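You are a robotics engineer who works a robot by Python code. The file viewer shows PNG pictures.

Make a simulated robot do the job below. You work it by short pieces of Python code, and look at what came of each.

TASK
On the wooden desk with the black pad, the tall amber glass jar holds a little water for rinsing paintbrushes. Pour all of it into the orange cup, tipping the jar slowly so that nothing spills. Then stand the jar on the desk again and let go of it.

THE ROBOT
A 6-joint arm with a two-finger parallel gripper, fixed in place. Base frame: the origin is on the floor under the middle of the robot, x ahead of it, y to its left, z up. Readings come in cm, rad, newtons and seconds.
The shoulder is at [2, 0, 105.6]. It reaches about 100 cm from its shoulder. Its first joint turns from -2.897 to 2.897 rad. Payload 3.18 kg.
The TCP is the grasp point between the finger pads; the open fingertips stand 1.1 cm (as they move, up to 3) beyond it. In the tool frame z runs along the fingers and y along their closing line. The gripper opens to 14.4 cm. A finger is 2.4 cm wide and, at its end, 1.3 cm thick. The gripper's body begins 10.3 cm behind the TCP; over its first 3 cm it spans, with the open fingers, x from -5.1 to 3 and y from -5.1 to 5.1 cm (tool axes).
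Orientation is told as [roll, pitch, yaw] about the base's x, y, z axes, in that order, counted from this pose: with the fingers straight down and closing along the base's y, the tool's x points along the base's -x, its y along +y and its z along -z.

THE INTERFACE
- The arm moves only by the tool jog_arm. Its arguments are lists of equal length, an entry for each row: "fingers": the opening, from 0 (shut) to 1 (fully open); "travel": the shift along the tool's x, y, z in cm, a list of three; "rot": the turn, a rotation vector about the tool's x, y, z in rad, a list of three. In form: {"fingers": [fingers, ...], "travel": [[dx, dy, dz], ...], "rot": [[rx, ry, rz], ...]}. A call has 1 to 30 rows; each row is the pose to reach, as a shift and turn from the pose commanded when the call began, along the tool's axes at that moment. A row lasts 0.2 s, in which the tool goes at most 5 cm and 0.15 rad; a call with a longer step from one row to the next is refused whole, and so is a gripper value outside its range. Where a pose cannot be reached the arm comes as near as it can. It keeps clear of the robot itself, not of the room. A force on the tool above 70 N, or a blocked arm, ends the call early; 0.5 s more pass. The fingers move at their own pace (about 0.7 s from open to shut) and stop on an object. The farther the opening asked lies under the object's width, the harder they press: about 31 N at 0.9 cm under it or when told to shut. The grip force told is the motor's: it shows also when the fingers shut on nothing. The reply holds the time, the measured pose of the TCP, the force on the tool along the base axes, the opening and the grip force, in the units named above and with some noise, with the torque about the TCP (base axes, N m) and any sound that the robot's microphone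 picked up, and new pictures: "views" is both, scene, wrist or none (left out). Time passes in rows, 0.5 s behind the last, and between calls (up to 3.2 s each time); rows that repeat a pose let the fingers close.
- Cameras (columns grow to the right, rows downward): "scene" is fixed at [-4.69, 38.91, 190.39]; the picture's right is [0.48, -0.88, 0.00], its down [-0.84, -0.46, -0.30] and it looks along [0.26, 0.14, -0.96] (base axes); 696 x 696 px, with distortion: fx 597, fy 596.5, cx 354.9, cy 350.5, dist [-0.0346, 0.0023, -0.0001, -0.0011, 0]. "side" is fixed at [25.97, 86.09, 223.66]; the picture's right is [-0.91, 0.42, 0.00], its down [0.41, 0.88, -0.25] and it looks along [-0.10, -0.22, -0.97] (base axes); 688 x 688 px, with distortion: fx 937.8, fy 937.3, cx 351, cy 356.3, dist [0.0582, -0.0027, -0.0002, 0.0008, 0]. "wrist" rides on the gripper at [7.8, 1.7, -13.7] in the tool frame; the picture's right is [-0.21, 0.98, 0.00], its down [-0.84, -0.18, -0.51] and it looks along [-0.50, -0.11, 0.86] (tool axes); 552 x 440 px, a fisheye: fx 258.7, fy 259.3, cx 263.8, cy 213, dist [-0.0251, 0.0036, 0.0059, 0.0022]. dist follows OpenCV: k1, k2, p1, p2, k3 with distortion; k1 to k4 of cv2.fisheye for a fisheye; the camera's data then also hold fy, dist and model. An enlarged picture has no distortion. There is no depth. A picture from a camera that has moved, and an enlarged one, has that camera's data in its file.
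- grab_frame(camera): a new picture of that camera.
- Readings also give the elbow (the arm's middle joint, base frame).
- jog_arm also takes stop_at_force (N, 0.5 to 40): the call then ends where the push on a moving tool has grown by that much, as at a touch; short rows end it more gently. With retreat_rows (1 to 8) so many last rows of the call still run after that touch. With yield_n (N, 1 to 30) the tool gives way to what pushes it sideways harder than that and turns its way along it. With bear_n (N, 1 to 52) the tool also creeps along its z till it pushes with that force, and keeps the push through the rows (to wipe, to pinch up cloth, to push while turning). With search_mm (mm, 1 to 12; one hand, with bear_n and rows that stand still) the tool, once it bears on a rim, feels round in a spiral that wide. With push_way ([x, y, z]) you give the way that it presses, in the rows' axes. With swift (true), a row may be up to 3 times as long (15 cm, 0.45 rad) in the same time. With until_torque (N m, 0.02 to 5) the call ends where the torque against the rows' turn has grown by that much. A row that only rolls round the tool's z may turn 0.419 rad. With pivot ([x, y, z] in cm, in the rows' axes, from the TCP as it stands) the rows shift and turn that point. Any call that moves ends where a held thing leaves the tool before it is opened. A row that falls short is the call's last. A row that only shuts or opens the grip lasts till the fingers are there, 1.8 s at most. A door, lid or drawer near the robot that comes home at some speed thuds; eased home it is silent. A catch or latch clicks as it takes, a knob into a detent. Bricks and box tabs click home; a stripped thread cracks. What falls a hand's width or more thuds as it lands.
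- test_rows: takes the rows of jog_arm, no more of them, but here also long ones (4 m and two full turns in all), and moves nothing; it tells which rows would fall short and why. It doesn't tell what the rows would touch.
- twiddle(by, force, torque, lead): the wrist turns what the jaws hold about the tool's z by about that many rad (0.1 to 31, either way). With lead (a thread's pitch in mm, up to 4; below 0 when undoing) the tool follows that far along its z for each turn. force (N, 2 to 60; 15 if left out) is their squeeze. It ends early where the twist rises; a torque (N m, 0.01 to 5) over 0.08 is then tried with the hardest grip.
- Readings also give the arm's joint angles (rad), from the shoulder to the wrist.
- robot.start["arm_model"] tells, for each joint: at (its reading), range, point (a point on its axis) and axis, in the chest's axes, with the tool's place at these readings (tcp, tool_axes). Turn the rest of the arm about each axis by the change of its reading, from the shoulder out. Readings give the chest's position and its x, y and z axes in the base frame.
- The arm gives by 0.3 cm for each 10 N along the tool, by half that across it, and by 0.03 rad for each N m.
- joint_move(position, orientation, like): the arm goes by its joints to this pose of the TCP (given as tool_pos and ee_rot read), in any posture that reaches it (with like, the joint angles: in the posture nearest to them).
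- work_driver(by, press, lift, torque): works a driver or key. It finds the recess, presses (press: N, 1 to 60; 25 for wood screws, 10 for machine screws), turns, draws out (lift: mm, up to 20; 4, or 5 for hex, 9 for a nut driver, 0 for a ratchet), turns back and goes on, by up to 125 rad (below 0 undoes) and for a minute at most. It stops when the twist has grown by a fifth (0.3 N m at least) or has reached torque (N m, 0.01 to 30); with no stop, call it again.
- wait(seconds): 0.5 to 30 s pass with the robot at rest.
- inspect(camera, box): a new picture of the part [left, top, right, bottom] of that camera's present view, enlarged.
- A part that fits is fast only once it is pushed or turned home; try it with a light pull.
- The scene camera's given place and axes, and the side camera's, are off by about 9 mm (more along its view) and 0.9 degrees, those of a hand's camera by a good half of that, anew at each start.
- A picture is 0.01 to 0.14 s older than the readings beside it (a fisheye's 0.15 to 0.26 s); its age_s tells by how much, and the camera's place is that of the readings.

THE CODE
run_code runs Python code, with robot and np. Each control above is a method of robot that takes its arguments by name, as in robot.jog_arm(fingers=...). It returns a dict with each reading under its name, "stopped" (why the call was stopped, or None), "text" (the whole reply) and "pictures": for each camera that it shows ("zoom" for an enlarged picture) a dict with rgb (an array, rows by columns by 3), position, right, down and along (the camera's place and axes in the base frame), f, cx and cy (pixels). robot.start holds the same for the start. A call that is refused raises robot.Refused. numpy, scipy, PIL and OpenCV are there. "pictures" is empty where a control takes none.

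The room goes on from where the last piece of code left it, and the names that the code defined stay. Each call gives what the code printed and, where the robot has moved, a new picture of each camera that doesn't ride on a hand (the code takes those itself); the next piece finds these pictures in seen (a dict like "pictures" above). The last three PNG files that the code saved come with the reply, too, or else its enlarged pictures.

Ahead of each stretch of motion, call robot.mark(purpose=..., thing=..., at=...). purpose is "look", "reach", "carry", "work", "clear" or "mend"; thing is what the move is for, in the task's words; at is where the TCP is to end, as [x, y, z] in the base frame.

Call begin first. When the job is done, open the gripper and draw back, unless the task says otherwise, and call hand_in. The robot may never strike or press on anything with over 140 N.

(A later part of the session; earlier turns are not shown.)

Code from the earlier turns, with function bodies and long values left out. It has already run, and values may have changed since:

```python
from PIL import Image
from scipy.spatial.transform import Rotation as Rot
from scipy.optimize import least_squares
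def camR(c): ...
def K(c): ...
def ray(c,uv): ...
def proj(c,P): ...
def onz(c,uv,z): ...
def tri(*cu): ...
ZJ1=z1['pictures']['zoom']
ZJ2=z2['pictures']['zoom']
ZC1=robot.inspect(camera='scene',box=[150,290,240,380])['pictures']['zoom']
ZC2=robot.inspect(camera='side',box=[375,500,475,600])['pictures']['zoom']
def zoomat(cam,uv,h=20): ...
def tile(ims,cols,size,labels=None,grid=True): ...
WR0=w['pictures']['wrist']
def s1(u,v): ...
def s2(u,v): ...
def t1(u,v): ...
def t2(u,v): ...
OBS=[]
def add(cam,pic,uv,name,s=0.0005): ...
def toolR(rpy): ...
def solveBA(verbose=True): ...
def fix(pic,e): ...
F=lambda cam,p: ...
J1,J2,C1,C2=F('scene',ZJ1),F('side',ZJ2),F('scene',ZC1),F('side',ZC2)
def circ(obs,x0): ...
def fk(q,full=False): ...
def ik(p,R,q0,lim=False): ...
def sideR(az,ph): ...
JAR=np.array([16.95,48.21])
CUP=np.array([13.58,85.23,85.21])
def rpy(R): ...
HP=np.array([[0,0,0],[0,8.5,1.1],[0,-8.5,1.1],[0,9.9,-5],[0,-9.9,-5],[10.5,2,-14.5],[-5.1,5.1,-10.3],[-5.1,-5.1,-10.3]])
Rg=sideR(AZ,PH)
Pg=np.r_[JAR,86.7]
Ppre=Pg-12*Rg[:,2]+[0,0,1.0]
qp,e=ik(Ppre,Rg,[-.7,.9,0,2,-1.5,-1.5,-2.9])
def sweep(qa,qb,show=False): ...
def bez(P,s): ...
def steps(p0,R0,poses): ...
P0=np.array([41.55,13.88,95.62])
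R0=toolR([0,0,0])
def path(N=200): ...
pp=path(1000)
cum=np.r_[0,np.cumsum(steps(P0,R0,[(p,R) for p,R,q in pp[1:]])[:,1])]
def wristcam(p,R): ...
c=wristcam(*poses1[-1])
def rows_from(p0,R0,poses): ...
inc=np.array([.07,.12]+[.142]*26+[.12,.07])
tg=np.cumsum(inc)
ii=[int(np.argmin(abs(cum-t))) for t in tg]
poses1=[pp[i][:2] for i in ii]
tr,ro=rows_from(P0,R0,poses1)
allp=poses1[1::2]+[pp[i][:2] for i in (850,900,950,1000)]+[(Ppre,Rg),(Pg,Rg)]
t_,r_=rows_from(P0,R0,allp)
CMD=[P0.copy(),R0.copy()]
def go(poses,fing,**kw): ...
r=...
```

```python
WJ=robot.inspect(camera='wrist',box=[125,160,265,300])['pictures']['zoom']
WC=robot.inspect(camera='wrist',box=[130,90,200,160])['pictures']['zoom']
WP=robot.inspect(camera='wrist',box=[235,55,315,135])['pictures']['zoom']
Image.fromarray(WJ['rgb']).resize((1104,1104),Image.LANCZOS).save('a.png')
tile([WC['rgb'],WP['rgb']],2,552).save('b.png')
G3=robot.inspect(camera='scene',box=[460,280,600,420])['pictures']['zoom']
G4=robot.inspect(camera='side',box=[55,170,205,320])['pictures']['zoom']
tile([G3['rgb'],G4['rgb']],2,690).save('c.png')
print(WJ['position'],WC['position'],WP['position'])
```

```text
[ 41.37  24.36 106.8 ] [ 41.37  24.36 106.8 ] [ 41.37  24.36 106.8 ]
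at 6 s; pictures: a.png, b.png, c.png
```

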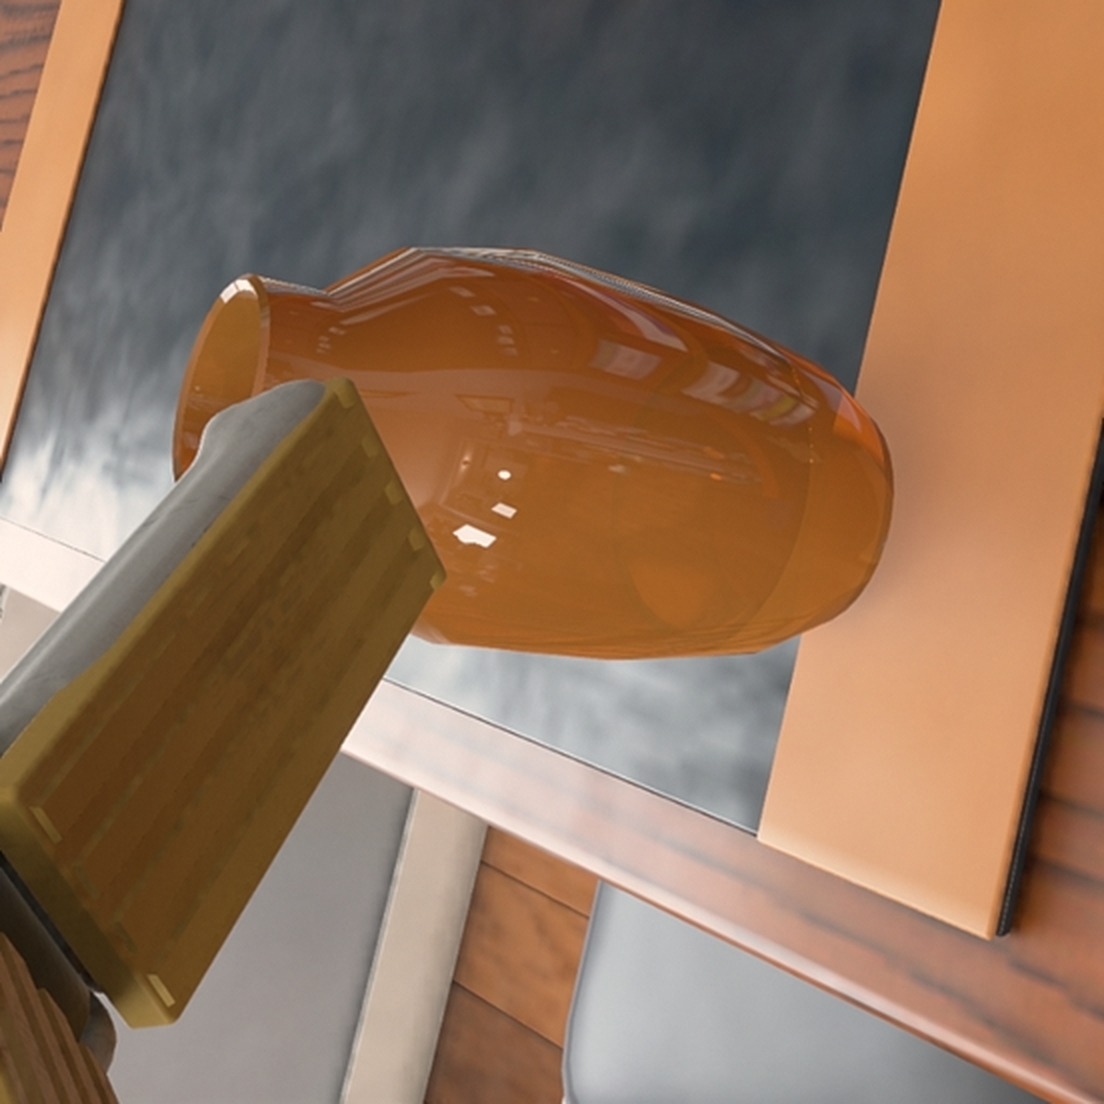

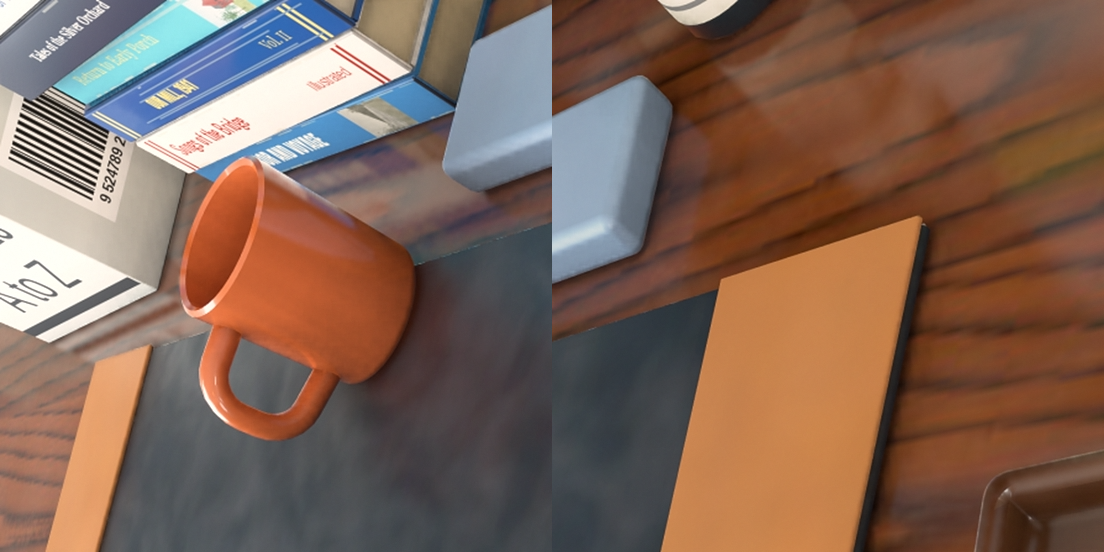

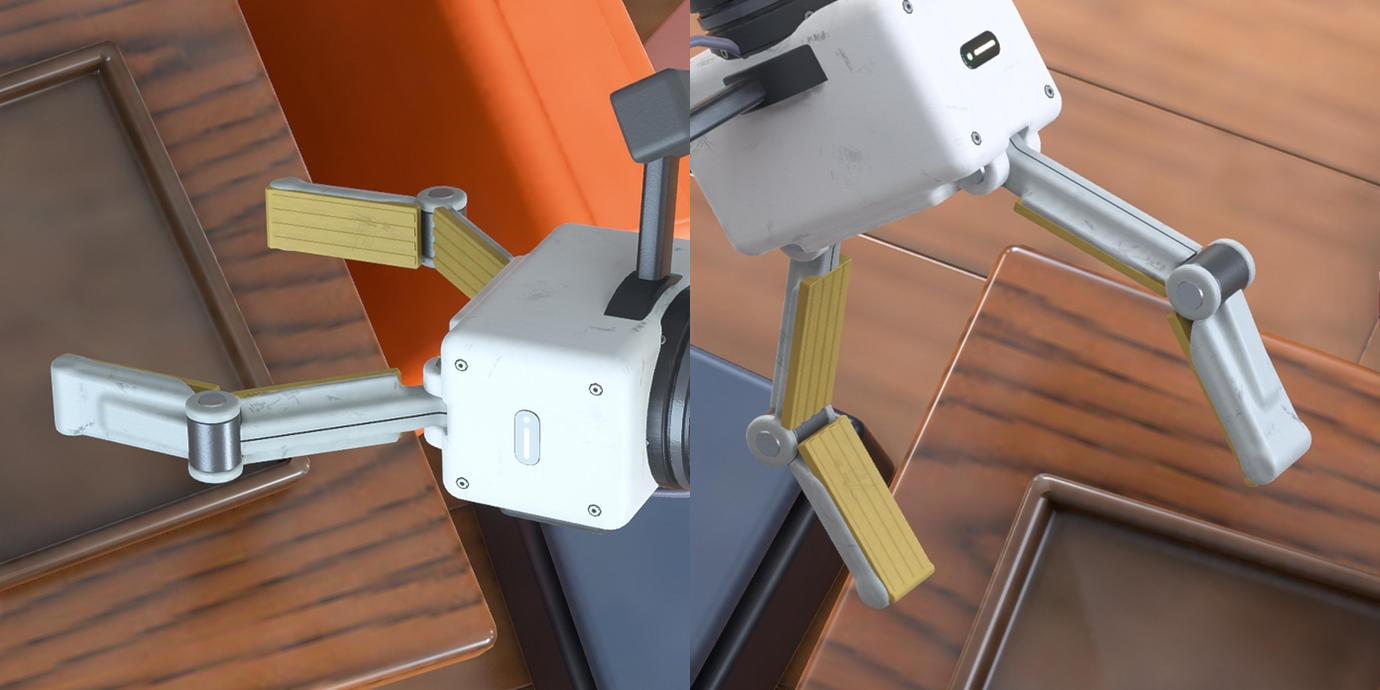

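```python
import inspect as _i
POSES={0:(np.array([41.55,13.88,95.6]),toolR([0,0,0])),1:(np.array([34.88,32.65,94.88]),toolR([-0.743,0.742,-2.448]))}
h=lambda u,v:((u+.5)/2-.5,(v+.5)/2-.5)
add('wrist',WJ,h(758,838),'ps1',.0012);add('wrist',WJ,h(993,937),'pc1',.0012)
add('wrist',WP,(721-552,279),'ps2',.0012);add('wrist',WP,(920-552,216),'pc2',.0012)
add('wrist',WC,(95,363),'pc3x',.002);OBS.pop()
add('wrist',WC,(151,345),'ps3',.0015)
add('scene',G3,s1(441,194),('piv',1,1),.0006);add('scene',G3,s1(212,400),('piv',-1,1),.0006)
add('side',G4,s2(767,444),('piv',1,1),.0006);add('side',G4,s2(1190,296),('piv',-1,1),.0006)
add('scene',ZC1,proj(C1,CUP),'cup',.0004);add('side',ZC2,proj(C2,CUP),'cup',.0004);add('wrist',WC,(223,237),'cup',.0012)
def solveBA():
    free=sorted({o[3] for o in OBS if isinstance(o[3],str)})
    x0=[0.]*18+[21.2,4,12.5,13,7.9,89,1.4,8.5,-3.5,75,0,0,0]
    for n in free:
        A=np.zeros((3,3));b=np.zeros(3)
        for o in OBS:
            if o[3]==n:
                d=o[2]@camR(o[1]);M=np.eye(3)-np.outer(d,d);A+=M;b+=M@o[1]['position']
        x0+=list(np.linalg.solve(A,b))
    ci={'scene':0,'side':6,'wrist':12}
    def pt(x,n):
        if isinstance(n,str): i=31+3*free.index(n);return x[i:i+3]
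        k,a=n[:2]
        if k=='piv':
            p,R=POSES[n[2] if len(n)>2 else 0];return p+R@np.array([x[24],a*x[25],x[26]])
        a=np.radians(a)
        if k=='bolt': a+=x[28];return np.array([x[18]*np.cos(a),x[18]*np.sin(a),x[19]])
        if k=='scr': a+=x[29];return np.array([x[20]*np.cos(a),x[20]*np.sin(a),x[21]])
        if k=='ring': a+=x[30];return np.array([2+x[22]*np.cos(a),x[22]*np.sin(a),x[23]])
    def res(x):
        r=[]
        for cam,pic,d,n,s in OBS:
            c=fix(pic,x[ci[cam]:ci[cam]+6])
            q=(pt(x,n)-c['position'])@np.linalg.inv(camR(c));q/=np.linalg.norm(q)
            r+=list((q-d/np.linalg.norm(d))/s)
        for cam,i in ci.items():
            k=.55 if cam=='wrist' else 1
            r+=list(x[i:i+3]/(k*np.array([.6,.6,1.])))+list(x[i+3:i+6]/(k*.01))
        for n in free:
            if n[0]=='p': r.append((pt(x,n)[2]-x[27])/.03)
        r+=[x[28]/.05,x[29]/.002,x[30]/.05]
        return np.array(r)
    s=least_squares(res,np.array(x0),loss='soft_l1',x_scale='jac');x=s.x
    print(x[:18].reshape(3,6).round(4),x[18:31].round(3),s.cost)
    for n in free: print(n,pt(x,n).round(2))
    r=res(x)[:3*len(OBS)].reshape(-1,3)
    print([(o[0],o[3],round(float(np.linalg.norm(e)),1)) for o,e in zip(OBS,r) if np.linalg.norm(e)>1.5])
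    return {k:x[i:i+6] for k,i in ci.items()},{n:pt(x,n) for n in free}
E,PT=solveBA()
J1,J2,C1,C2=F('scene',ZJ1),F('side',ZJ2),F('scene',ZC1),F('side',ZC2);J3=F('wrist',WJ)
cc=circ([(C1,[(176,300),(325,160),(452,270),(300,420)]),(C2,[(175,400),(338,236),(503,402),(340,570)])],[13.5,85,85,3.5]);print(cc)
jj=circ([(J1,[(230,298),(322,208),(414,296),(322,388)]),(J2,[(248,266),(357,159),(466,264),(357,373)]),(J3,[h(248,275),h(268,330),h(173,440),h(198,335)])],[17,48,92,2]);print(jj)
CUP=cc[0][:3];JAR=jj[0][:2]
sil=[(270,283),(300,287),(326,290),(365,269),(405,248),(465,248),(528,249),(590,267),(650,286),(720,317),(785,347),(825,371),(860,405),(887,445),(894,490),(886,540),(870,585),(840,614),(800,635),(758,654),(700,657),(630,659),(570,657),(500,651),(440,644),(412,634)]
D=ray(J3,[h(*s) for s in sil])
for z in np.arange(78,93,.5):
    P=onz(J3,[h(*s) for s in sil],z)[:,:2]-JAR
    def md(P):
        Q=np.concatenate([np.linspace(a,b,20) for a,b in zip(P,P[1:])]);return np.linalg.norm(Q,axis=1).min().round(2)
    print(z,md(P[:13]),md(P[12:17]),md(P[16:]))
print('water line')
for z in [80.5,81,81.5,82,82.5]: print(z,np.linalg.norm(onz(J3,[h(812,470),h(800,540),h(760,605),h(805,410)],z)[:,:2]-JAR,axis=1),np.linalg.norm(onz(J1,[(345,248),(270,275)],z)[:,:2]-JAR,axis=1),np.linalg.norm(onz(J2,[(350,230)],z)[:,:2]-JAR,axis=1))
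```

```text
[[ 0.589  0.803 -2.04  -0.01   0.012  0.001]
 [ 0.843 -0.58  -0.016 -0.003  0.003  0.02 ]
 [-0.24   0.055  0.208 -0.001 -0.002  0.011]] [21.503  4.956 12.563 13.913  7.841 89.266  1.225  8.69  -4.984 78.395 -0.015  0.006  0.047] 83.47037759767527
cup [12.72 85.19 85.33]
desk [34.6  15.56 77.3 ]
ma [-2.48 17.89 89.  ]
mb [-5.33 20.39 88.85]
mc [-8.95 19.25 88.96]
pc1 [17.84 35.78 78.38]
pc2 [41.65 60.14 78.4 ]
pc3 [-10.22 110.78  78.4 ]
ps1 [12.12 41.28 78.38]
ps2 [35.88 65.72 78.41]
ps3 [ -4.44 105.17  78.4 ]
ps4 [-28.32  80.76  78.39]
ta [36.55 25.94 80.01]
tb [26.41 34.87 79.83]
tc [38.9  48.81 79.61]
td [48.94 39.75 79.29]
[('wrist', 'pc1', 1.7), ('wrist', 'pc2', 1.6), ('wrist', 'td', 2.5), ('wrist', ('piv', -1), 1.6), ('wrist', 'ps1', 5.0), ('wrist', 'pc1', 5.9), ('wrist', 'ps2', 9.3), ('wrist', 'pc2', 11.7), ('wrist', 'ps3', 8.7), ('scene', ('piv', -1, 1), 1.9), ('wrist', 'cup', 10.4)]
(array([12.74, 85.22, 85.25,  3.44]), np.float64(0.02))
(array([16.45, 48.01, 92.4 ,  2.18]), np.float64(0.56))
78.0 3.2 3.18 3.18
78.5 3.39 3.45 3.43
79.0 3.58 3.77 3.66
79.5 3.71 4.14 3.81
80.0 3.8 4.55 3.89
80.5 3.87 4.99 3.96
81.0 3.92 5.46 4.03
81.5 3.97 5.94 4.09
82.0 4.02 6.44 4.16
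82.5 4.07 6.95 4.22
83.0 4.11 7.47 4.26
83.5 4.15 7.99 4.3
84.0 4.2 8.52 4.33
84.5 4.21 9.06 4.35
85.0 4.21 9.6 4.37
85.5 4.2 10.14 4.39
86.0 4.19 10.69 4.39
86.5 4.18 11.23 4.39
87.0 4.16 11.78 4.37
87.5 4.04 12.33 4.28
88.0 3.9 12.89 4.31
88.5 3.76 13.44 4.52
89.0 3.61 14.0 4.89
89.5 3.35 14.55 5.37
90.0 2.91 15.11 5.95
90.5 2.46 15.67 6.6
91.0 2.17 16.23 7.29
91.5 2.09 16.79 8.03
92.0 2.02 17.35 8.79
92.5 2.18 17.91 9.57
water line
80.5 [3.305 3.389 3.406 3.341] [4.489 3.849] [4.268]
81 [3.866 3.962 3.841 3.773] [4.36  3.732] [4.118]
81.5 [4.434 4.538 4.316 4.246] [4.232 3.615] [3.967]
82 [5.006 5.116 4.82  4.749] [4.104 3.498] [3.817]
82.5 [5.582 5.695 5.344 5.273] [3.976 3.383] [3.666]
at 6 s; pictures: none, as the robot has not moved
```

```python
print(WJ['age_s'],G3['age_s'],G4['age_s'])
NEW=[o for o in OBS if any(o[1] is z for z in (WJ,WP,WC))]
OBS[:]=[o for o in OBS if not any(o[1] is z for z in (WJ,WP,WC))]
E,PT=solveBA()
def pnp(obs,e0):
    def f(e):
        r=[]
        for cam,pic,d,n,s in obs:
            c=fix(pic,e);q=(PT[n]-c['position'])@np.linalg.inv(camR(c));r+=list((q/np.linalg.norm(q)-d/np.linalg.norm(d))/s)
        return np.r_[r,(e-e0)/np.array([.3]*3+[.02]*3)]
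    s=least_squares(f,e0);print(s.x,s.cost);return s.x
e2=pnp(NEW,E['wrist'])
J1,J2,C1,C2=F('scene',ZJ1),F('side',ZJ2),F('scene',ZC1),F('side',ZC2);J3=fix(WJ,e2)
cc=circ([(C1,[(176,300),(325,160),(452,270),(300,420)]),(C2,[(175,400),(338,236),(503,402),(340,570)])],[13.5,85,85,3.5]);print(cc)
jj=circ([(J1,[(230,298),(322,208),(414,296),(322,388)]),(J2,[(248,266),(357,159),(466,264),(357,373)]),(J3,[h(248,275),h(268,330),h(173,440),h(198,335)])],[17,48,92,2]);print(jj)
CUP=cc[0][:3];JAR=jj[0][:2]
for z in np.arange(78,93,.5):
    P=onz(J3,[h(*s) for s in sil],z)[:,:2]-JAR
    print(z,md(P[:13]),md(P[12:17]),md(P[16:]))
print('water line')
for z in [80.5,81,81.5,82,82.5]: print(z,np.linalg.norm(onz(J3,[h(812,470),h(800,540),h(760,605),h(805,410)],z)[:,:2]-JAR,axis=1),np.linalg.norm(onz(J1,[(345,248),(270,275)],z)[:,:2]-JAR,axis=1),np.linalg.norm(onz(J2,[(350,230)],z)[:,:2]-JAR,axis=1))
```

```text
0.193 0.042 0.037
[[ 0.149  0.275 -1.47  -0.009  0.006 -0.009]
 [ 0.417 -0.197  0.597 -0.004  0.002  0.009]
 [-0.12   0.039  0.199  0.002  0.003  0.009]] [21.554  4.558 12.588 13.583  7.9   88.222  1.286  8.655 -5.051 78.432 -0.024  0.     0.036] 13.588034131427362
cup [13.54 85.13 85.26]
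desk [34.62 15.57 77.39]
ma [-2.35 18.29 89.02]
mb [-5.16 20.81 88.87]
mc [-8.78 19.71 88.96]
pc1 [18.06 35.86 78.43]
pc2 [42.02 59.83 78.43]
pc3 [ -9.02 110.75  78.43]
ps1 [12.44 41.43 78.44]
ps2 [36.36 65.45 78.43]
ps3 [ -3.32 105.13  78.43]
ps4 [-27.36  81.12  78.43]
ta [36.6  25.89 80.17]
tb [26.6  34.86 79.9 ]
tc [39.15 48.6  79.73]
td [49.04 39.5  79.52]
[('wrist', 'td', 2.8)]
[ 0.031  0.188  0.132 -0.006  0.    -0.023] 2.6267886233185713
(array([13.53, 85.13, 85.26,  3.42]), np.float64(0.02))
(array([16.87, 48.14, 92.45,  2.22]), np.float64(0.42))
78.0 3.16 3.11 3.06
78.5 3.36 3.4 3.3
79.0 3.56 3.71 3.53
79.5 3.71 4.08 3.73
80.0 3.82 4.49 3.8
80.5 3.91 4.94 3.87
81.0 3.97 5.41 3.93
81.5 4.03 5.9 3.98
82.0 4.08 6.4 4.04
82.5 4.14 6.91 4.1
83.0 4.19 7.44 4.13
83.5 4.25 7.97 4.16
84.0 4.3 8.5 4.19
84.5 4.33 9.04 4.21
85.0 4.34 9.59 4.22
85.5 4.34 10.13 4.22
86.0 4.34 10.68 4.23
86.5 4.34 11.24 4.22
87.0 4.33 11.79 4.22
87.5 4.23 12.35 4.11
88.0 4.1 12.91 4.08
88.5 3.96 13.47 4.24
89.0 3.83 14.03 4.58
89.5 3.59 14.59 5.06
90.0 3.16 15.15 5.64
90.5 2.73 15.71 6.29
91.0 2.42 16.28 7.0
91.5 2.35 16.84 7.75
92.0 2.29 17.41 8.53
92.5 2.4 17.98 9.33
water line
80.5 [3.188 3.206 3.215 3.297] [4.421 3.758] [4.36]
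81 [3.753 3.786 3.637 3.725] [4.294 3.641] [4.209]
81.5 [4.326 4.369 4.108 4.197] [4.166 3.525] [4.058]
82 [4.904 4.954 4.611 4.701] [4.039 3.41 ] [3.906]
82.5 [5.485 5.541 5.138 5.228] [3.911 3.295] [3.755]
at 6 s; pictures: none, as the robot has not moved
```

```python
jj=circ([(J1,[(230,298),(322,208),(414,296),(322,388)]),(J2,[(248,266),(357,159),(466,264),(357,373)])],[17,48,92,2]);print(jj)
JAR=jj[0][:2];ZTOP=jj[0][2];ZPAD=78.43
PROF=np.array([(78.43,3.2),(79.5,3.72),(80.5,3.9),(82,4.06),(84,4.25),(85,4.3),(87,4.3),(88,4.06),(89.2,3.8),(90,3.12),(90.9,2.36),(ZTOP,2.3)])
AZ,PH=142,8
Rg=sideR(AZ,PH);Pg=np.r_[JAR,85.8]
print(ik(Pg,Rg,qp))
def slerp(Ra,Rb,s): return Ra@Rot.from_rotvec(Rot.from_matrix(Ra.T@Rb).as_rotvec()*s).as_matrix()
def sm(s): s=np.clip(s,0,1);return s*s*(3-2*s)
N=26
ctrl2=[CMD[0],Pg-15*Rg[:,2]+[0,-1,3],Pg-10*Rg[:,2],Pg]
poses2=[(bez(ctrl2,sm(i/N)),slerp(CMD[1],Rg,sm(i/14))) for i in range(1,N+1)]
print(steps(*CMD,poses2).max(0))
FP=np.array([[x,y,z] for x in(-1.2,1.2) for y in(-7.17,7.17) for z in(1.1,-2,-4.5)])
q=np.array(r['joint angles'])
for p,R in poses2[::2]+poses2[-1:]:
    q,e=ik(p,R,q);H=p+FP@R.T
    print(p,q,'finger-jar',(np.linalg.norm(H[:,:2]-JAR,axis=1).min()-4.3).round(1),'minz',(p+HP@R.T)[:,2].min().round(1))
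t_,r_=rows_from(*CMD,poses2);print(robot.test_rows(fingers=[1]*len(t_),travel=t_,rot=r_)['text'])
```

```text
(array([16.91, 48.16, 92.37,  2.3 ]), np.float64(0.05))
(array([-0.73 ,  1.065,  0.   ,  1.84 , -1.776, -1.476, -2.908]), np.float64(6.608584950673572e-12))
[1.384 0.137]
[34.766 32.78  94.871] [-0.293  0.452  0.     2.336 -1.583 -0.97  -2.092] finger-jar 13.0 minz 90.1
[34.167 33.293 94.479] [-0.278  0.518  0.     2.301 -1.624 -1.061 -2.196] finger-jar 12.6 minz 89.9
[33.099 34.218 93.764] [-0.274  0.629  0.     2.221 -1.706 -1.197 -2.346] finger-jar 12.0 minz 89.7
[31.698 35.449 92.807] [-0.299  0.755  0.     2.099 -1.811 -1.337 -2.495] finger-jar 11.6 minz 89.5
[30.08  36.893 91.695] [-0.352  0.87   0.     1.959 -1.91  -1.459 -2.626] finger-jar 11.3 minz 87.9
[28.321 38.475 90.52 ] [-0.42   0.958  0.     1.837 -1.98  -1.544 -2.731] finger-jar 10.5 minz 86.7
[26.468 40.138 89.37 ] [-0.484  1.011  0.     1.77  -2.004 -1.578 -2.801] finger-jar 8.9 minz 85.7
[24.553 41.833 88.324] [-0.534  1.03   0.     1.779 -1.968 -1.557 -2.833] finger-jar 6.8 minz 84.7
[22.62  43.503 87.441] [-0.583  1.042  0.     1.798 -1.921 -1.532 -2.856] finger-jar 5.0 minz 83.8
[20.75  45.073 86.754] [-0.631  1.052  0.     1.814 -1.874 -1.511 -2.876] finger-jar 3.7 minz 83.1
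[19.07  46.445 86.267] [-0.674  1.059  0.     1.826 -1.832 -1.494 -2.891] finger-jar 3.0 minz 82.6
[17.758 47.494 85.963] [-0.708  1.063  0.     1.835 -1.798 -1.483 -2.902] finger-jar 2.9 minz 82.3
[17.011 48.081 85.818] [-0.728  1.065  0.     1.84  -1.778 -1.477 -2.907] finger-jar 2.9 minz 82.2
[16.91 48.16 85.8 ] [-0.73   1.065  0.     1.84  -1.776 -1.476 -2.908] finger-jar 2.9 minz 82.2
every row is in reach
at 6 s; pictures: scene, side
```

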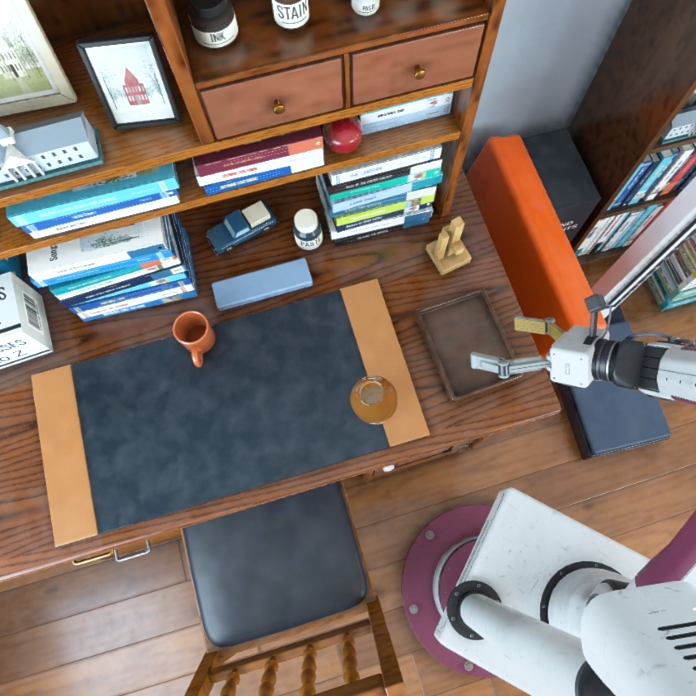

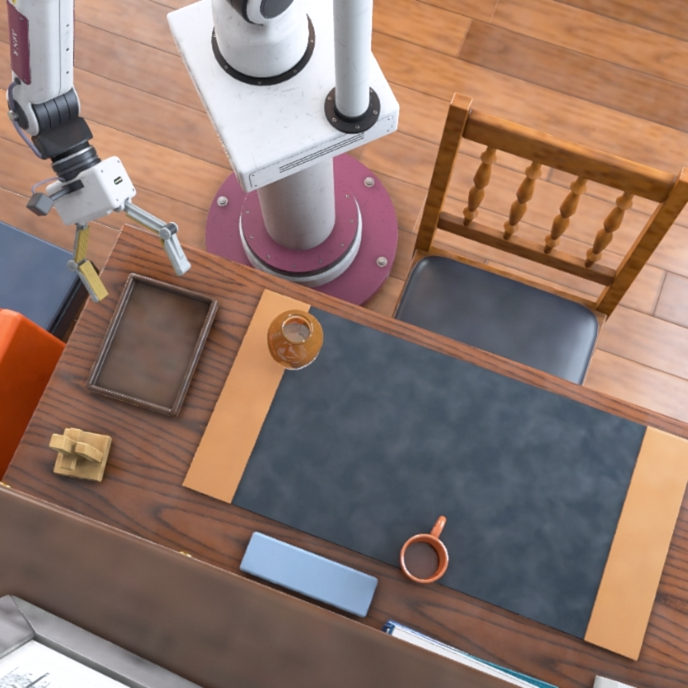

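```python
robot.mark(purpose='reach',thing='amber glass jar',at=[float(v) for v in Pg])
r=go(poses2,[1]*20+[.96,.92,.87,.82,.78,.76])
WA=robot.grab_frame(camera='wrist')['pictures']['wrist']
Image.fromarray(WA['rgb']).resize((1104,880),Image.LANCZOS).save('a.png')
G5=robot.inspect(camera='scene',box=[320,335,460,475])['pictures']['zoom']
G6=robot.inspect(camera='side',box=[190,245,350,405])['pictures']['zoom']
tile([G5['rgb'],G6['rgb']],2,690).save('b.png')
```

```text
time_s: 11.9
tool_pos: [16.98, 48.12, 85.81]
ee_rot: [0.027, 1.432, -0.633]
force: [0.1, 1.0, -0.6]
ft_torque: [0.0, 0.02, -0.01]
width: 11.0
gripper_force: 0.0
joint angles: [-0.73, 1.065, 0.0, 1.838, -1.78, -1.478, -2.911]
elbow: [29.08, 24.34, 121.02]
joints allow a turn about the tool's z of: [5.76, 0.0]
chest position: [-0.02, 0.03, 105.73]
chest axes: [[1.0, 0.0, 0.0], [0.0, 1.0, 0.0], [0.0, 0.0, 1.0]]
err [ 0.07 -0.04  0.01] [ 0.003 -0.002  0.003]
at 12 s; pictures: scene, side, a.png, b.png
```

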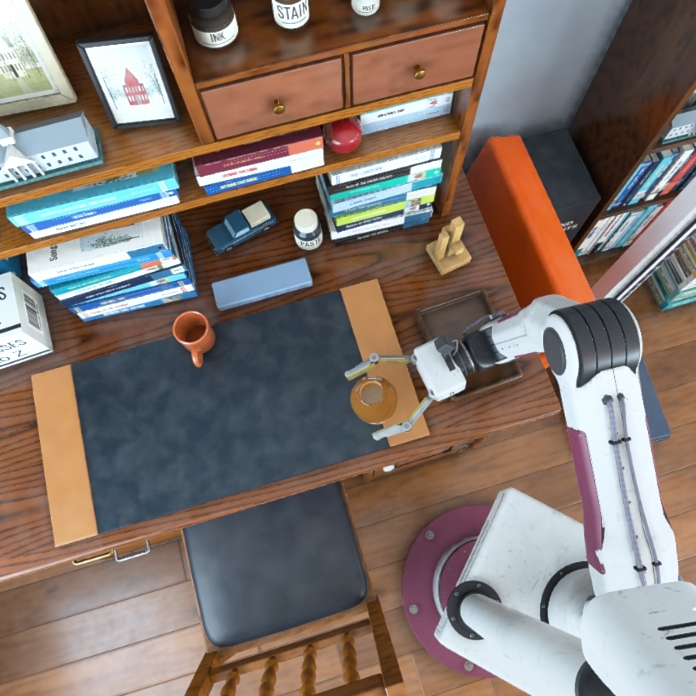

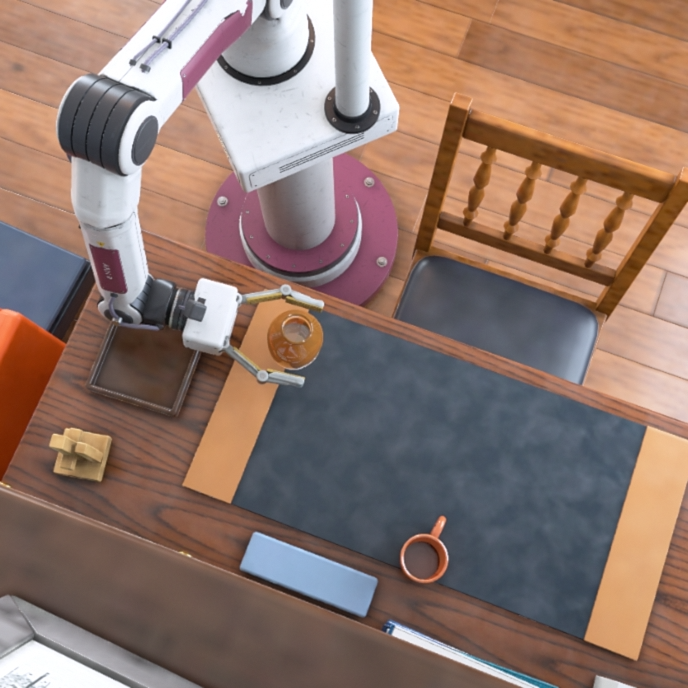

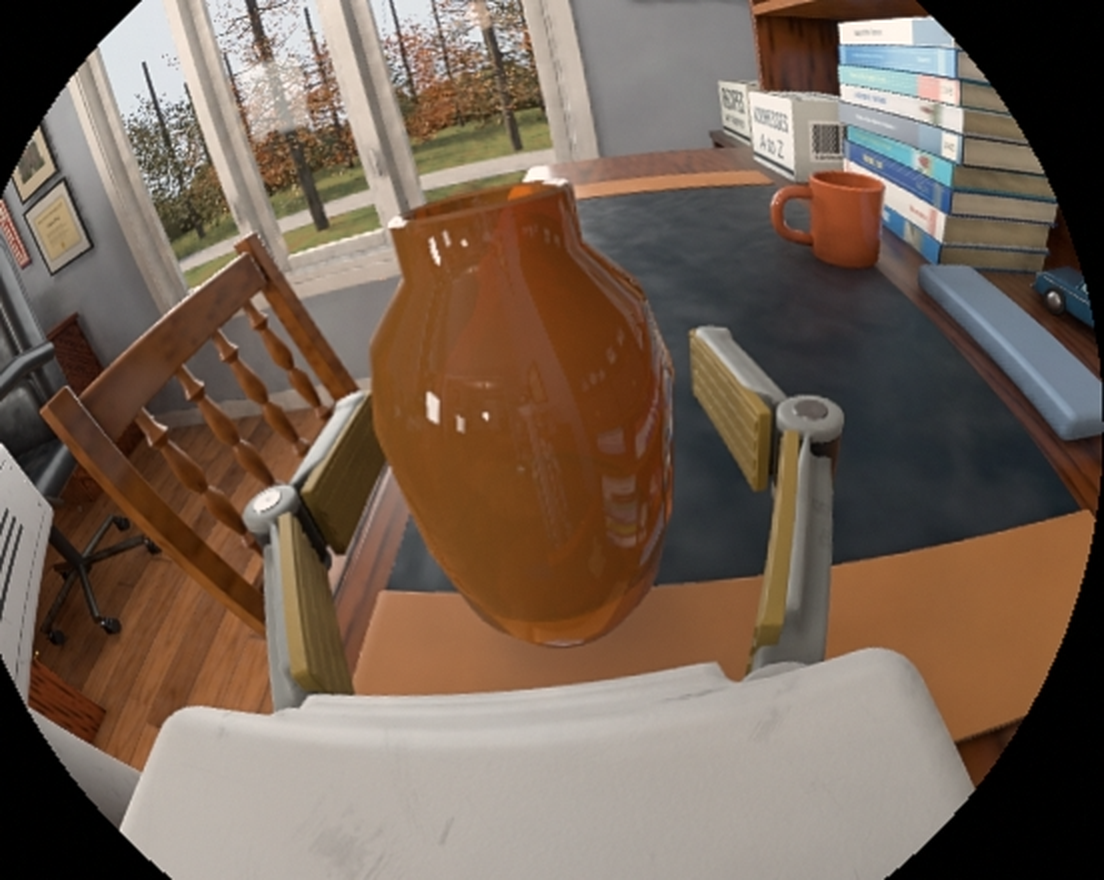

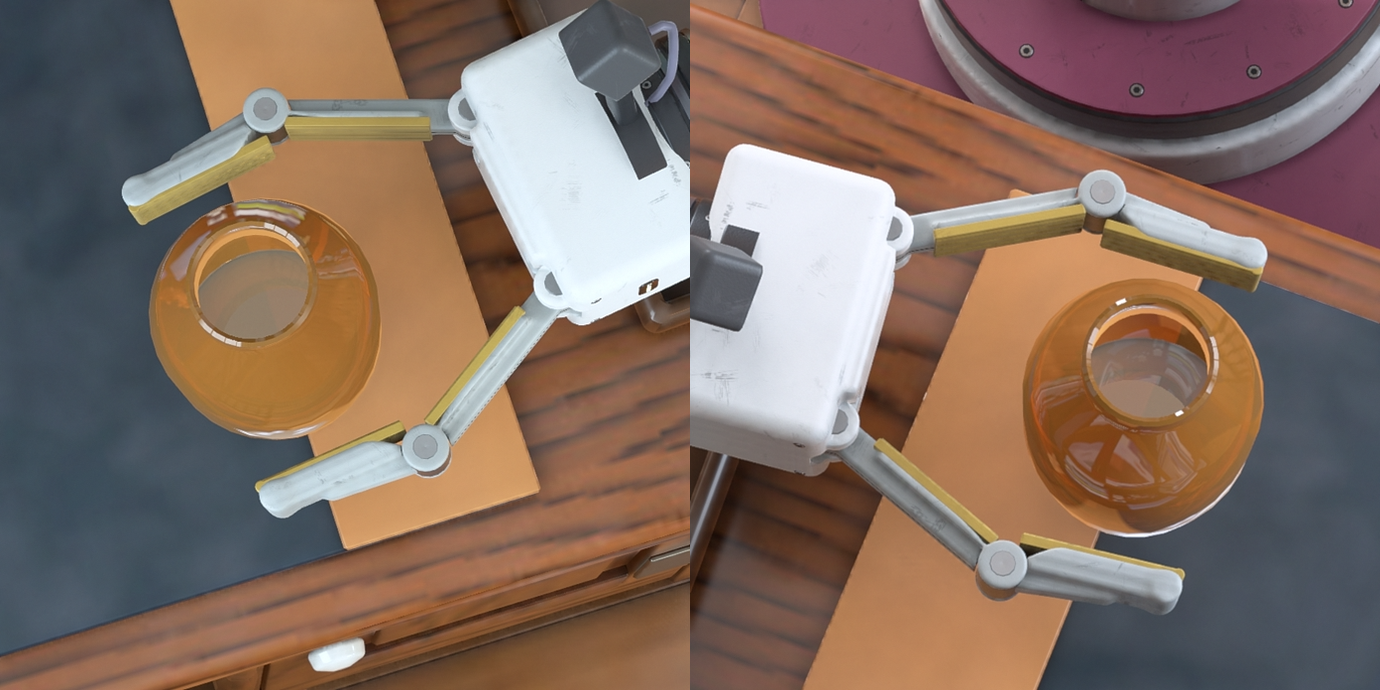

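```python
a,_=tri((F('scene',G5),s1(264,108)),(F('side',G6),s2(1002,561)));b,_=tri((F('scene',G5),s1(425,446)),(F('side',G6),s2(1103,191)))
print('pivots in tool',Rg.T@(a-Pg),Rg.T@(b-Pg))
robot.mark(purpose='reach',thing='amber glass jar',at=[float(v) for v in Pg])
r=go([(Pg,Rg)]*6,[.70,.65,.61,.57,.52,.52])
WA=robot.grab_frame(camera='wrist')['pictures']['wrist']
Image.fromarray(WA['rgb']).resize((1104,880),Image.LANCZOS).save('a.png')
G5=robot.inspect(camera='scene',box=[320,335,460,475])['pictures']['zoom']
G6=robot.inspect(camera='side',box=[190,245,350,405])['pictures']['zoom']
tile([G5['rgb'],G6['rgb']],2,690).save('b.png')
```

```text
pivots in tool [ 1.464  6.932 -3.95 ] [ 1.276 -6.905 -3.999]
time_s: 13.2
tool_pos: [16.96, 48.1, 85.8]
ee_rot: [0.028, 1.432, -0.63]
force: [0.5, -0.6, 0.4]
mean force: [-0.14, -0.14, 0.03]
ft_torque: [0.03, -0.01, 0.0]
width: 8.2
gripper_force: 20.9
joint angles: [-0.73, 1.066, 0.0, 1.84, -1.78, -1.478, -2.911]
elbow: [29.08, 24.34, 121.02]
joints allow a turn about the tool's z of: [5.76, 0.0]
chest position: [-0.02, 0.03, 105.73]
chest axes: [[1.0, 0.0, 0.0], [0.0, 1.0, 0.0], [0.0, 0.0, 1.0]]
err [ 0.05 -0.06  0.  ] [ 0.004 -0.002  0.005]
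at 13 s; pictures: scene, side, a.png, b.png
```

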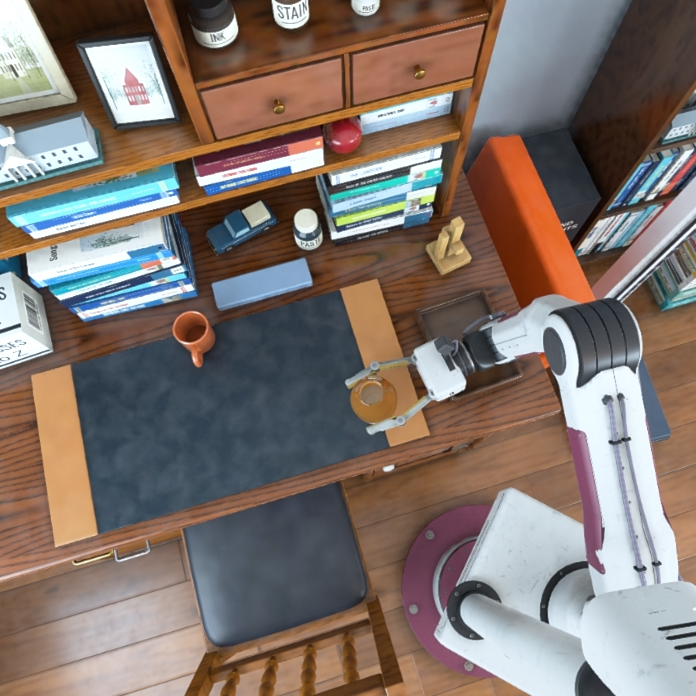

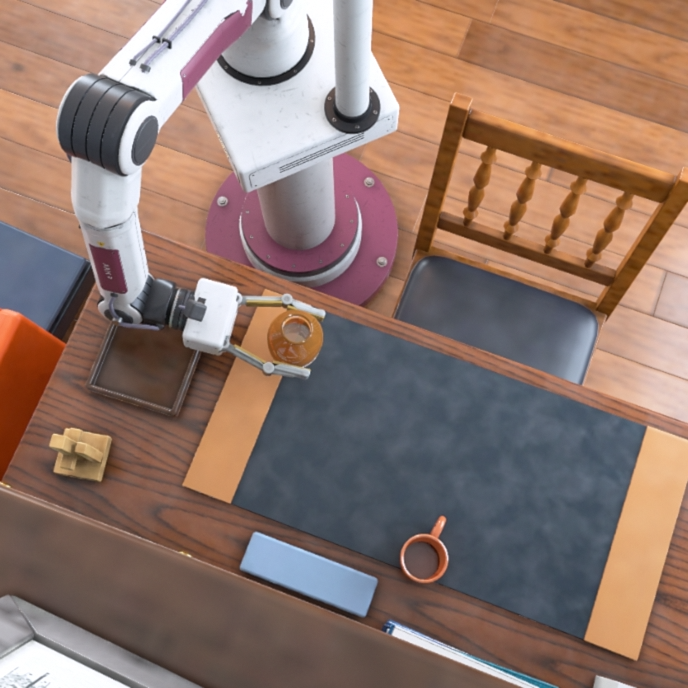

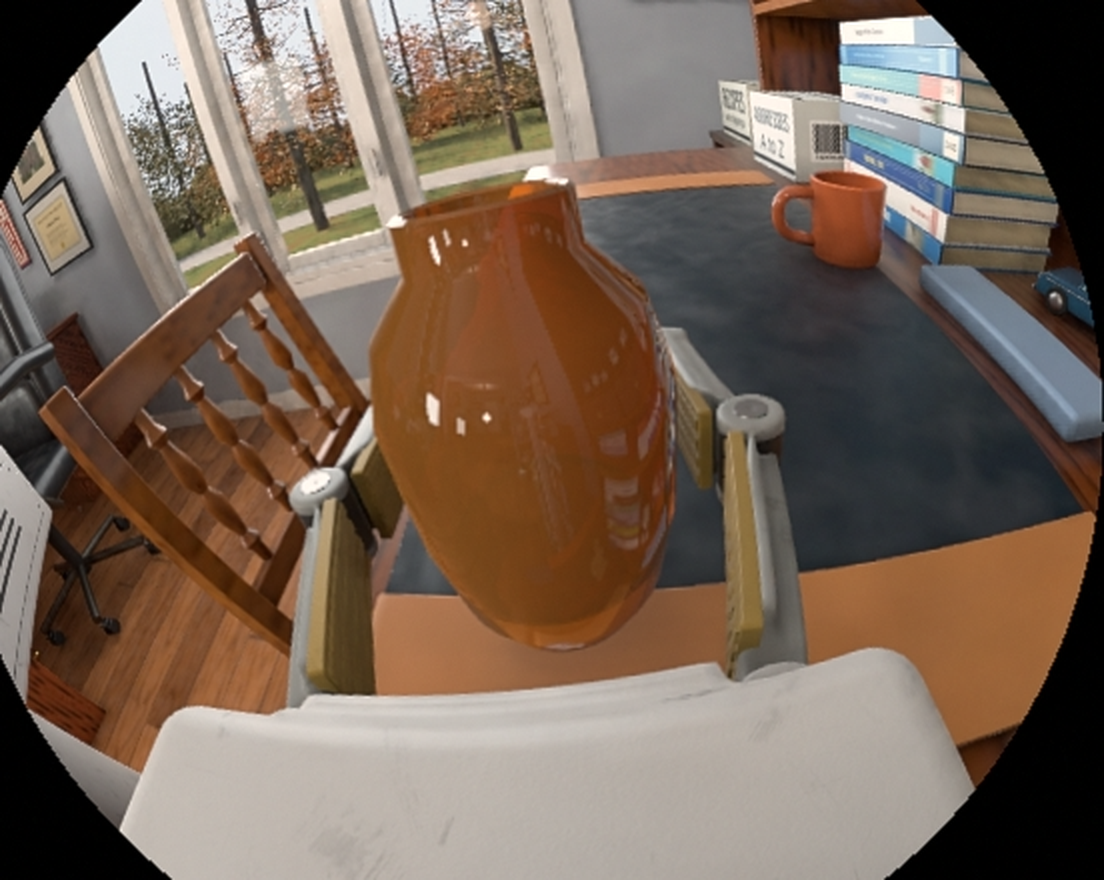

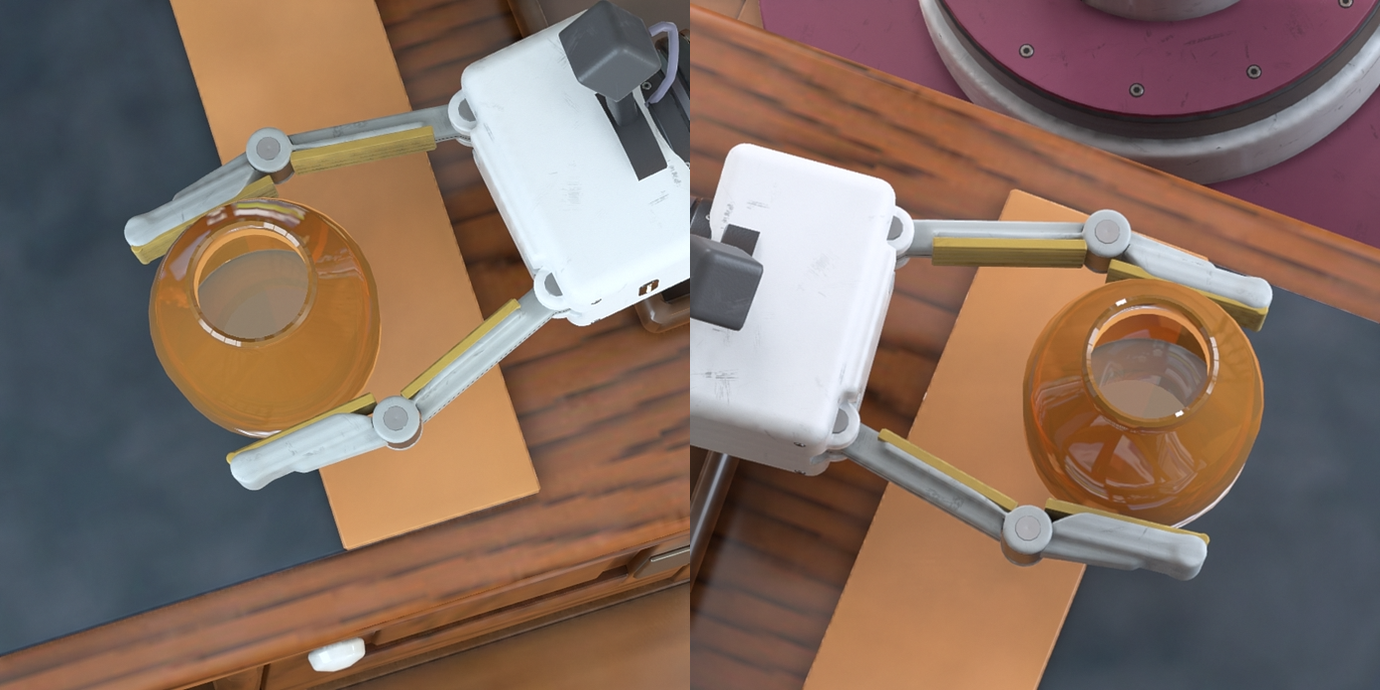

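```python
print('handle tip',tri((C1,(383,585)),(C2,(466,120))), 'dir',onz(C2,(468,113),82)-CUP)
hd=onz(C2,(468,113),82)-CUP;hd[2]=0;hl=np.linalg.norm(hd);hd/=hl
# volume model
g=np.mgrid[-4.3:4.3:.1,-4.3:4.3:.1,78.8:ZTOP:.1].reshape(3,-1).T
g=g[np.hypot(g[:,0],g[:,1])<np.interp(g[:,2],*PROF.T)-.25]
print('water ml',(g[:,2]<81.2).sum()/1000,'cup ml',np.pi*9*6.3)
print([(t,round(((g-[2.05,0,ZTOP])@[-np.sin(np.radians(t)),0,np.cos(np.radians(t))]<0).sum()/1000,1)) for t in range(70,135,5)])
# cup cloud
an=np.linspace(0,2*np.pi,72,endpoint=False)
cupc=np.concatenate([CUP+np.c_[rr*np.cos(an),rr*np.sin(an),np.full(72,dz)] for rr,dz in [(3,0),(3.42,0)]+[(3.42,-d) for d in np.arange(.5,7,.5)]])
hn=np.cross(hd,[0,0,1])
hc=np.array([CUP+hd*a+[0,0,b]+hn*s for a,b in [(3.5,-.6),(4.2,-.6),(5,-.7),(5.7,-.95),(6.2,-1.4),(hl-.15,-2),(hl,-3),(hl,-4),(6,-5.5)] for s in(-.5,0,.5)])
from scipy.spatial import cKDTree
KD=cKDTree(np.r_[cupc,hc])
zz=np.r_[np.arange(78.43,ZTOP,.25),ZTOP]
jarc=np.concatenate([np.c_[np.interp(z,*PROF.T)*np.cos(an),np.interp(z,*PROF.T)*np.sin(an),np.full(72,z-85.8)] for z in zz])@Rg # in tool frame
fing=np.array([[x,s*y,z] for s in(1,-1) for x in(-1.35,0,1.35) for y,z in[(4.2,2.9),(5.5,2.9),(5.6,1),(6,-1),(6.6,-2.8),(6.7,-3.5),(6.4,-4.5),(5.5,-7),(4.6,-10),(4.2,0),(4.2,-2.6)]])
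body=np.array([[x,y,z] for x in(-5.1,3) for y in(-5.1,5.1) for z in(-10.3,-16)]+[[x,y,z] for x in(6.5,10.8) for y in(0,3.8) for z in(-12.5,-17)])
A_T=Rg.T@[0,0,1.];M_T=Rg.T@[0,0,ZTOP-85.8]
from scipy.interpolate import PchipInterpolator
TH=[0,30,50,65,80,90,100,110,120,130,145]
fx=PchipInterpolator(TH,[-9,-5.5,-3.2,-1.9,-1.1,-1.0,-0.9,-0.8,-0.7,-0.7,-0.8])
fz=PchipInterpolator(TH,[15.5,10.5,6.8,4.3,2.75,2.2,1.75,1.35,1.0,0.8,0.7])
def pour(th,az=102):
    hh=np.array([np.cos(np.radians(az)),np.sin(np.radians(az)),0]);pd=np.cross(hh,[0,0,1])
    Rr=Rot.from_rotvec(hh*np.radians(th)).as_matrix();Ru=sideR(az,PH)
    lip=Ru@M_T+2.2*pd
    return CUP+pd*fx(th)+[0,0,fz(th)]-Rr@lip,Rr@Ru
def report(poses,q):
    for p,R in poses:
        q,e=ik(p,R,q);J=p+jarc@R.T;Fg=p+fing@R.T;B=p+body@R.T
        print('tilt %.0f'%np.degrees(np.arccos(np.clip((R@A_T)[2],-1,1))),p.round(1),q.round(2),'cup: jar %.1f fing %.1f body %.1f | minz jar %.1f body %.1f vmax %.1f'%(KD.query(J)[0].min(),KD.query(Fg)[0].min(),KD.query(B)[0].min(),J[:,2].min(),B[:,2].min(),(np.r_[J,B,Fg][:,:2].sum(1)*.7071).max()))
for az in (102,):
    report([pour(t,az) for t in [0,30,50,65,75,80,85,90,100,110,120,130,145]],np.array([-1.34,1.03,0,1.4,-.6,-.76,-2.75]))
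```

```text
handle tip (array([ 8.25, 80.82, 81.9 ]), [0.08, 0.08]) dir [-5.444 -4.385 -3.26 ]
water ml 93.088 cup ml 178.12830345854127
[(70, np.float64(324.3)), (75, np.float64(263.1)), (80, np.float64(201.6)), (85, np.float64(142.7)), (90, np.float64(89.1)), (95, np.float64(44.7)), (100, np.float64(17.9)), (105, np.float64(5.8)), (110, np.float64(0.9)), (115, np.float64(0.0)), (120, np.float64(0.0)), (125, np.float64(0.0)), (130, np.float64(0.0))]
tilt 0 [ 2.6 82.8 94.2] [-1.47  1.    0.    1.54 -0.41 -0.87 -2.91] cup: jar 4.0 fing 7.7 body 10.1 | minz jar 86.8 body 90.6 vmax 66.6
tilt 30 [ 3.1 82.9 91.2] [-1.43  1.09  0.    1.48 -0.53 -0.94 -2.33] cup: jar 4.2 fing 2.8 body 8.0 | minz jar 83.2 body 85.5 vmax 66.8
tilt 50 [ 4.1 83.1 89.5] [-1.39  1.15  0.    1.42 -0.6  -0.99 -1.95] cup: jar 2.8 fing 0.5 body 7.5 | minz jar 82.3 body 83.3 vmax 67.7
tilt 65 [ 4.9 83.3 88.8] [-1.37  1.19  0.    1.38 -0.63 -1.03 -1.68] cup: jar 1.6 fing 0.5 body 6.8 | minz jar 82.7 body 82.6 vmax 68.9
tilt 75 [ 5.5 83.4 88.9] [-1.36  1.21  0.    1.36 -0.65 -1.05 -1.49] cup: jar 1.0 fing 0.3 body 6.7 | minz jar 83.6 body 83.0 vmax 69.6
tilt 80 [ 5.8 83.5 89. ] [-1.36  1.21  0.    1.35 -0.65 -1.07 -1.4 ] cup: jar 0.8 fing 0.4 body 6.7 | minz jar 84.3 body 83.4 vmax 69.8
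tilt 85 [ 5.9 83.5 89.3] [-1.35  1.22  0.    1.34 -0.66 -1.08 -1.32] cup: jar 0.9 fing 0.6 body 6.8 | minz jar 84.9 body 83.9 vmax 70.0
tilt 90 [ 6.1 83.6 89.7] [-1.35  1.22  0.    1.34 -0.66 -1.09 -1.23] cup: jar 1.0 fing 0.4 body 6.9 | minz jar 85.4 body 84.6 vmax 70.2
tilt 100 [ 6.7 83.7 90.3] [-1.34  1.22  0.    1.33 -0.66 -1.11 -1.05] cup: jar 1.1 fing 0.3 body 6.8 | minz jar 85.9 body 84.3 vmax 70.6
tilt 110 [ 7.4 83.8 90.9] [-1.33  1.23  0.    1.31 -0.65 -1.12 -0.87] cup: jar 1.2 fing 1.0 body 6.7 | minz jar 86.2 body 82.9 vmax 71.1
tilt 120 [ 8.4 84.  91.5] [-1.32  1.23  0.    1.3  -0.65 -1.14 -0.7 ] cup: jar 1.3 fing 1.7 body 6.7 | minz jar 86.2 body 81.6 vmax 71.7
tilt 130 [ 9.3 84.2 92. ] [-1.31  1.24  0.    1.28 -0.64 -1.15 -0.52] cup: jar 1.6 fing 2.5 body 6.8 | minz jar 86.0 body 80.7 vmax 72.1
tilt 145 [10.8 84.6 92.6] [-1.3   1.25  0.    1.26 -0.61 -1.15 -0.27] cup: jar 1.6 fing 3.6 body 7.0 | minz jar 85.9 body 79.7 vmax 73.3
at 13 s; pictures: none, as the robot has not moved
```

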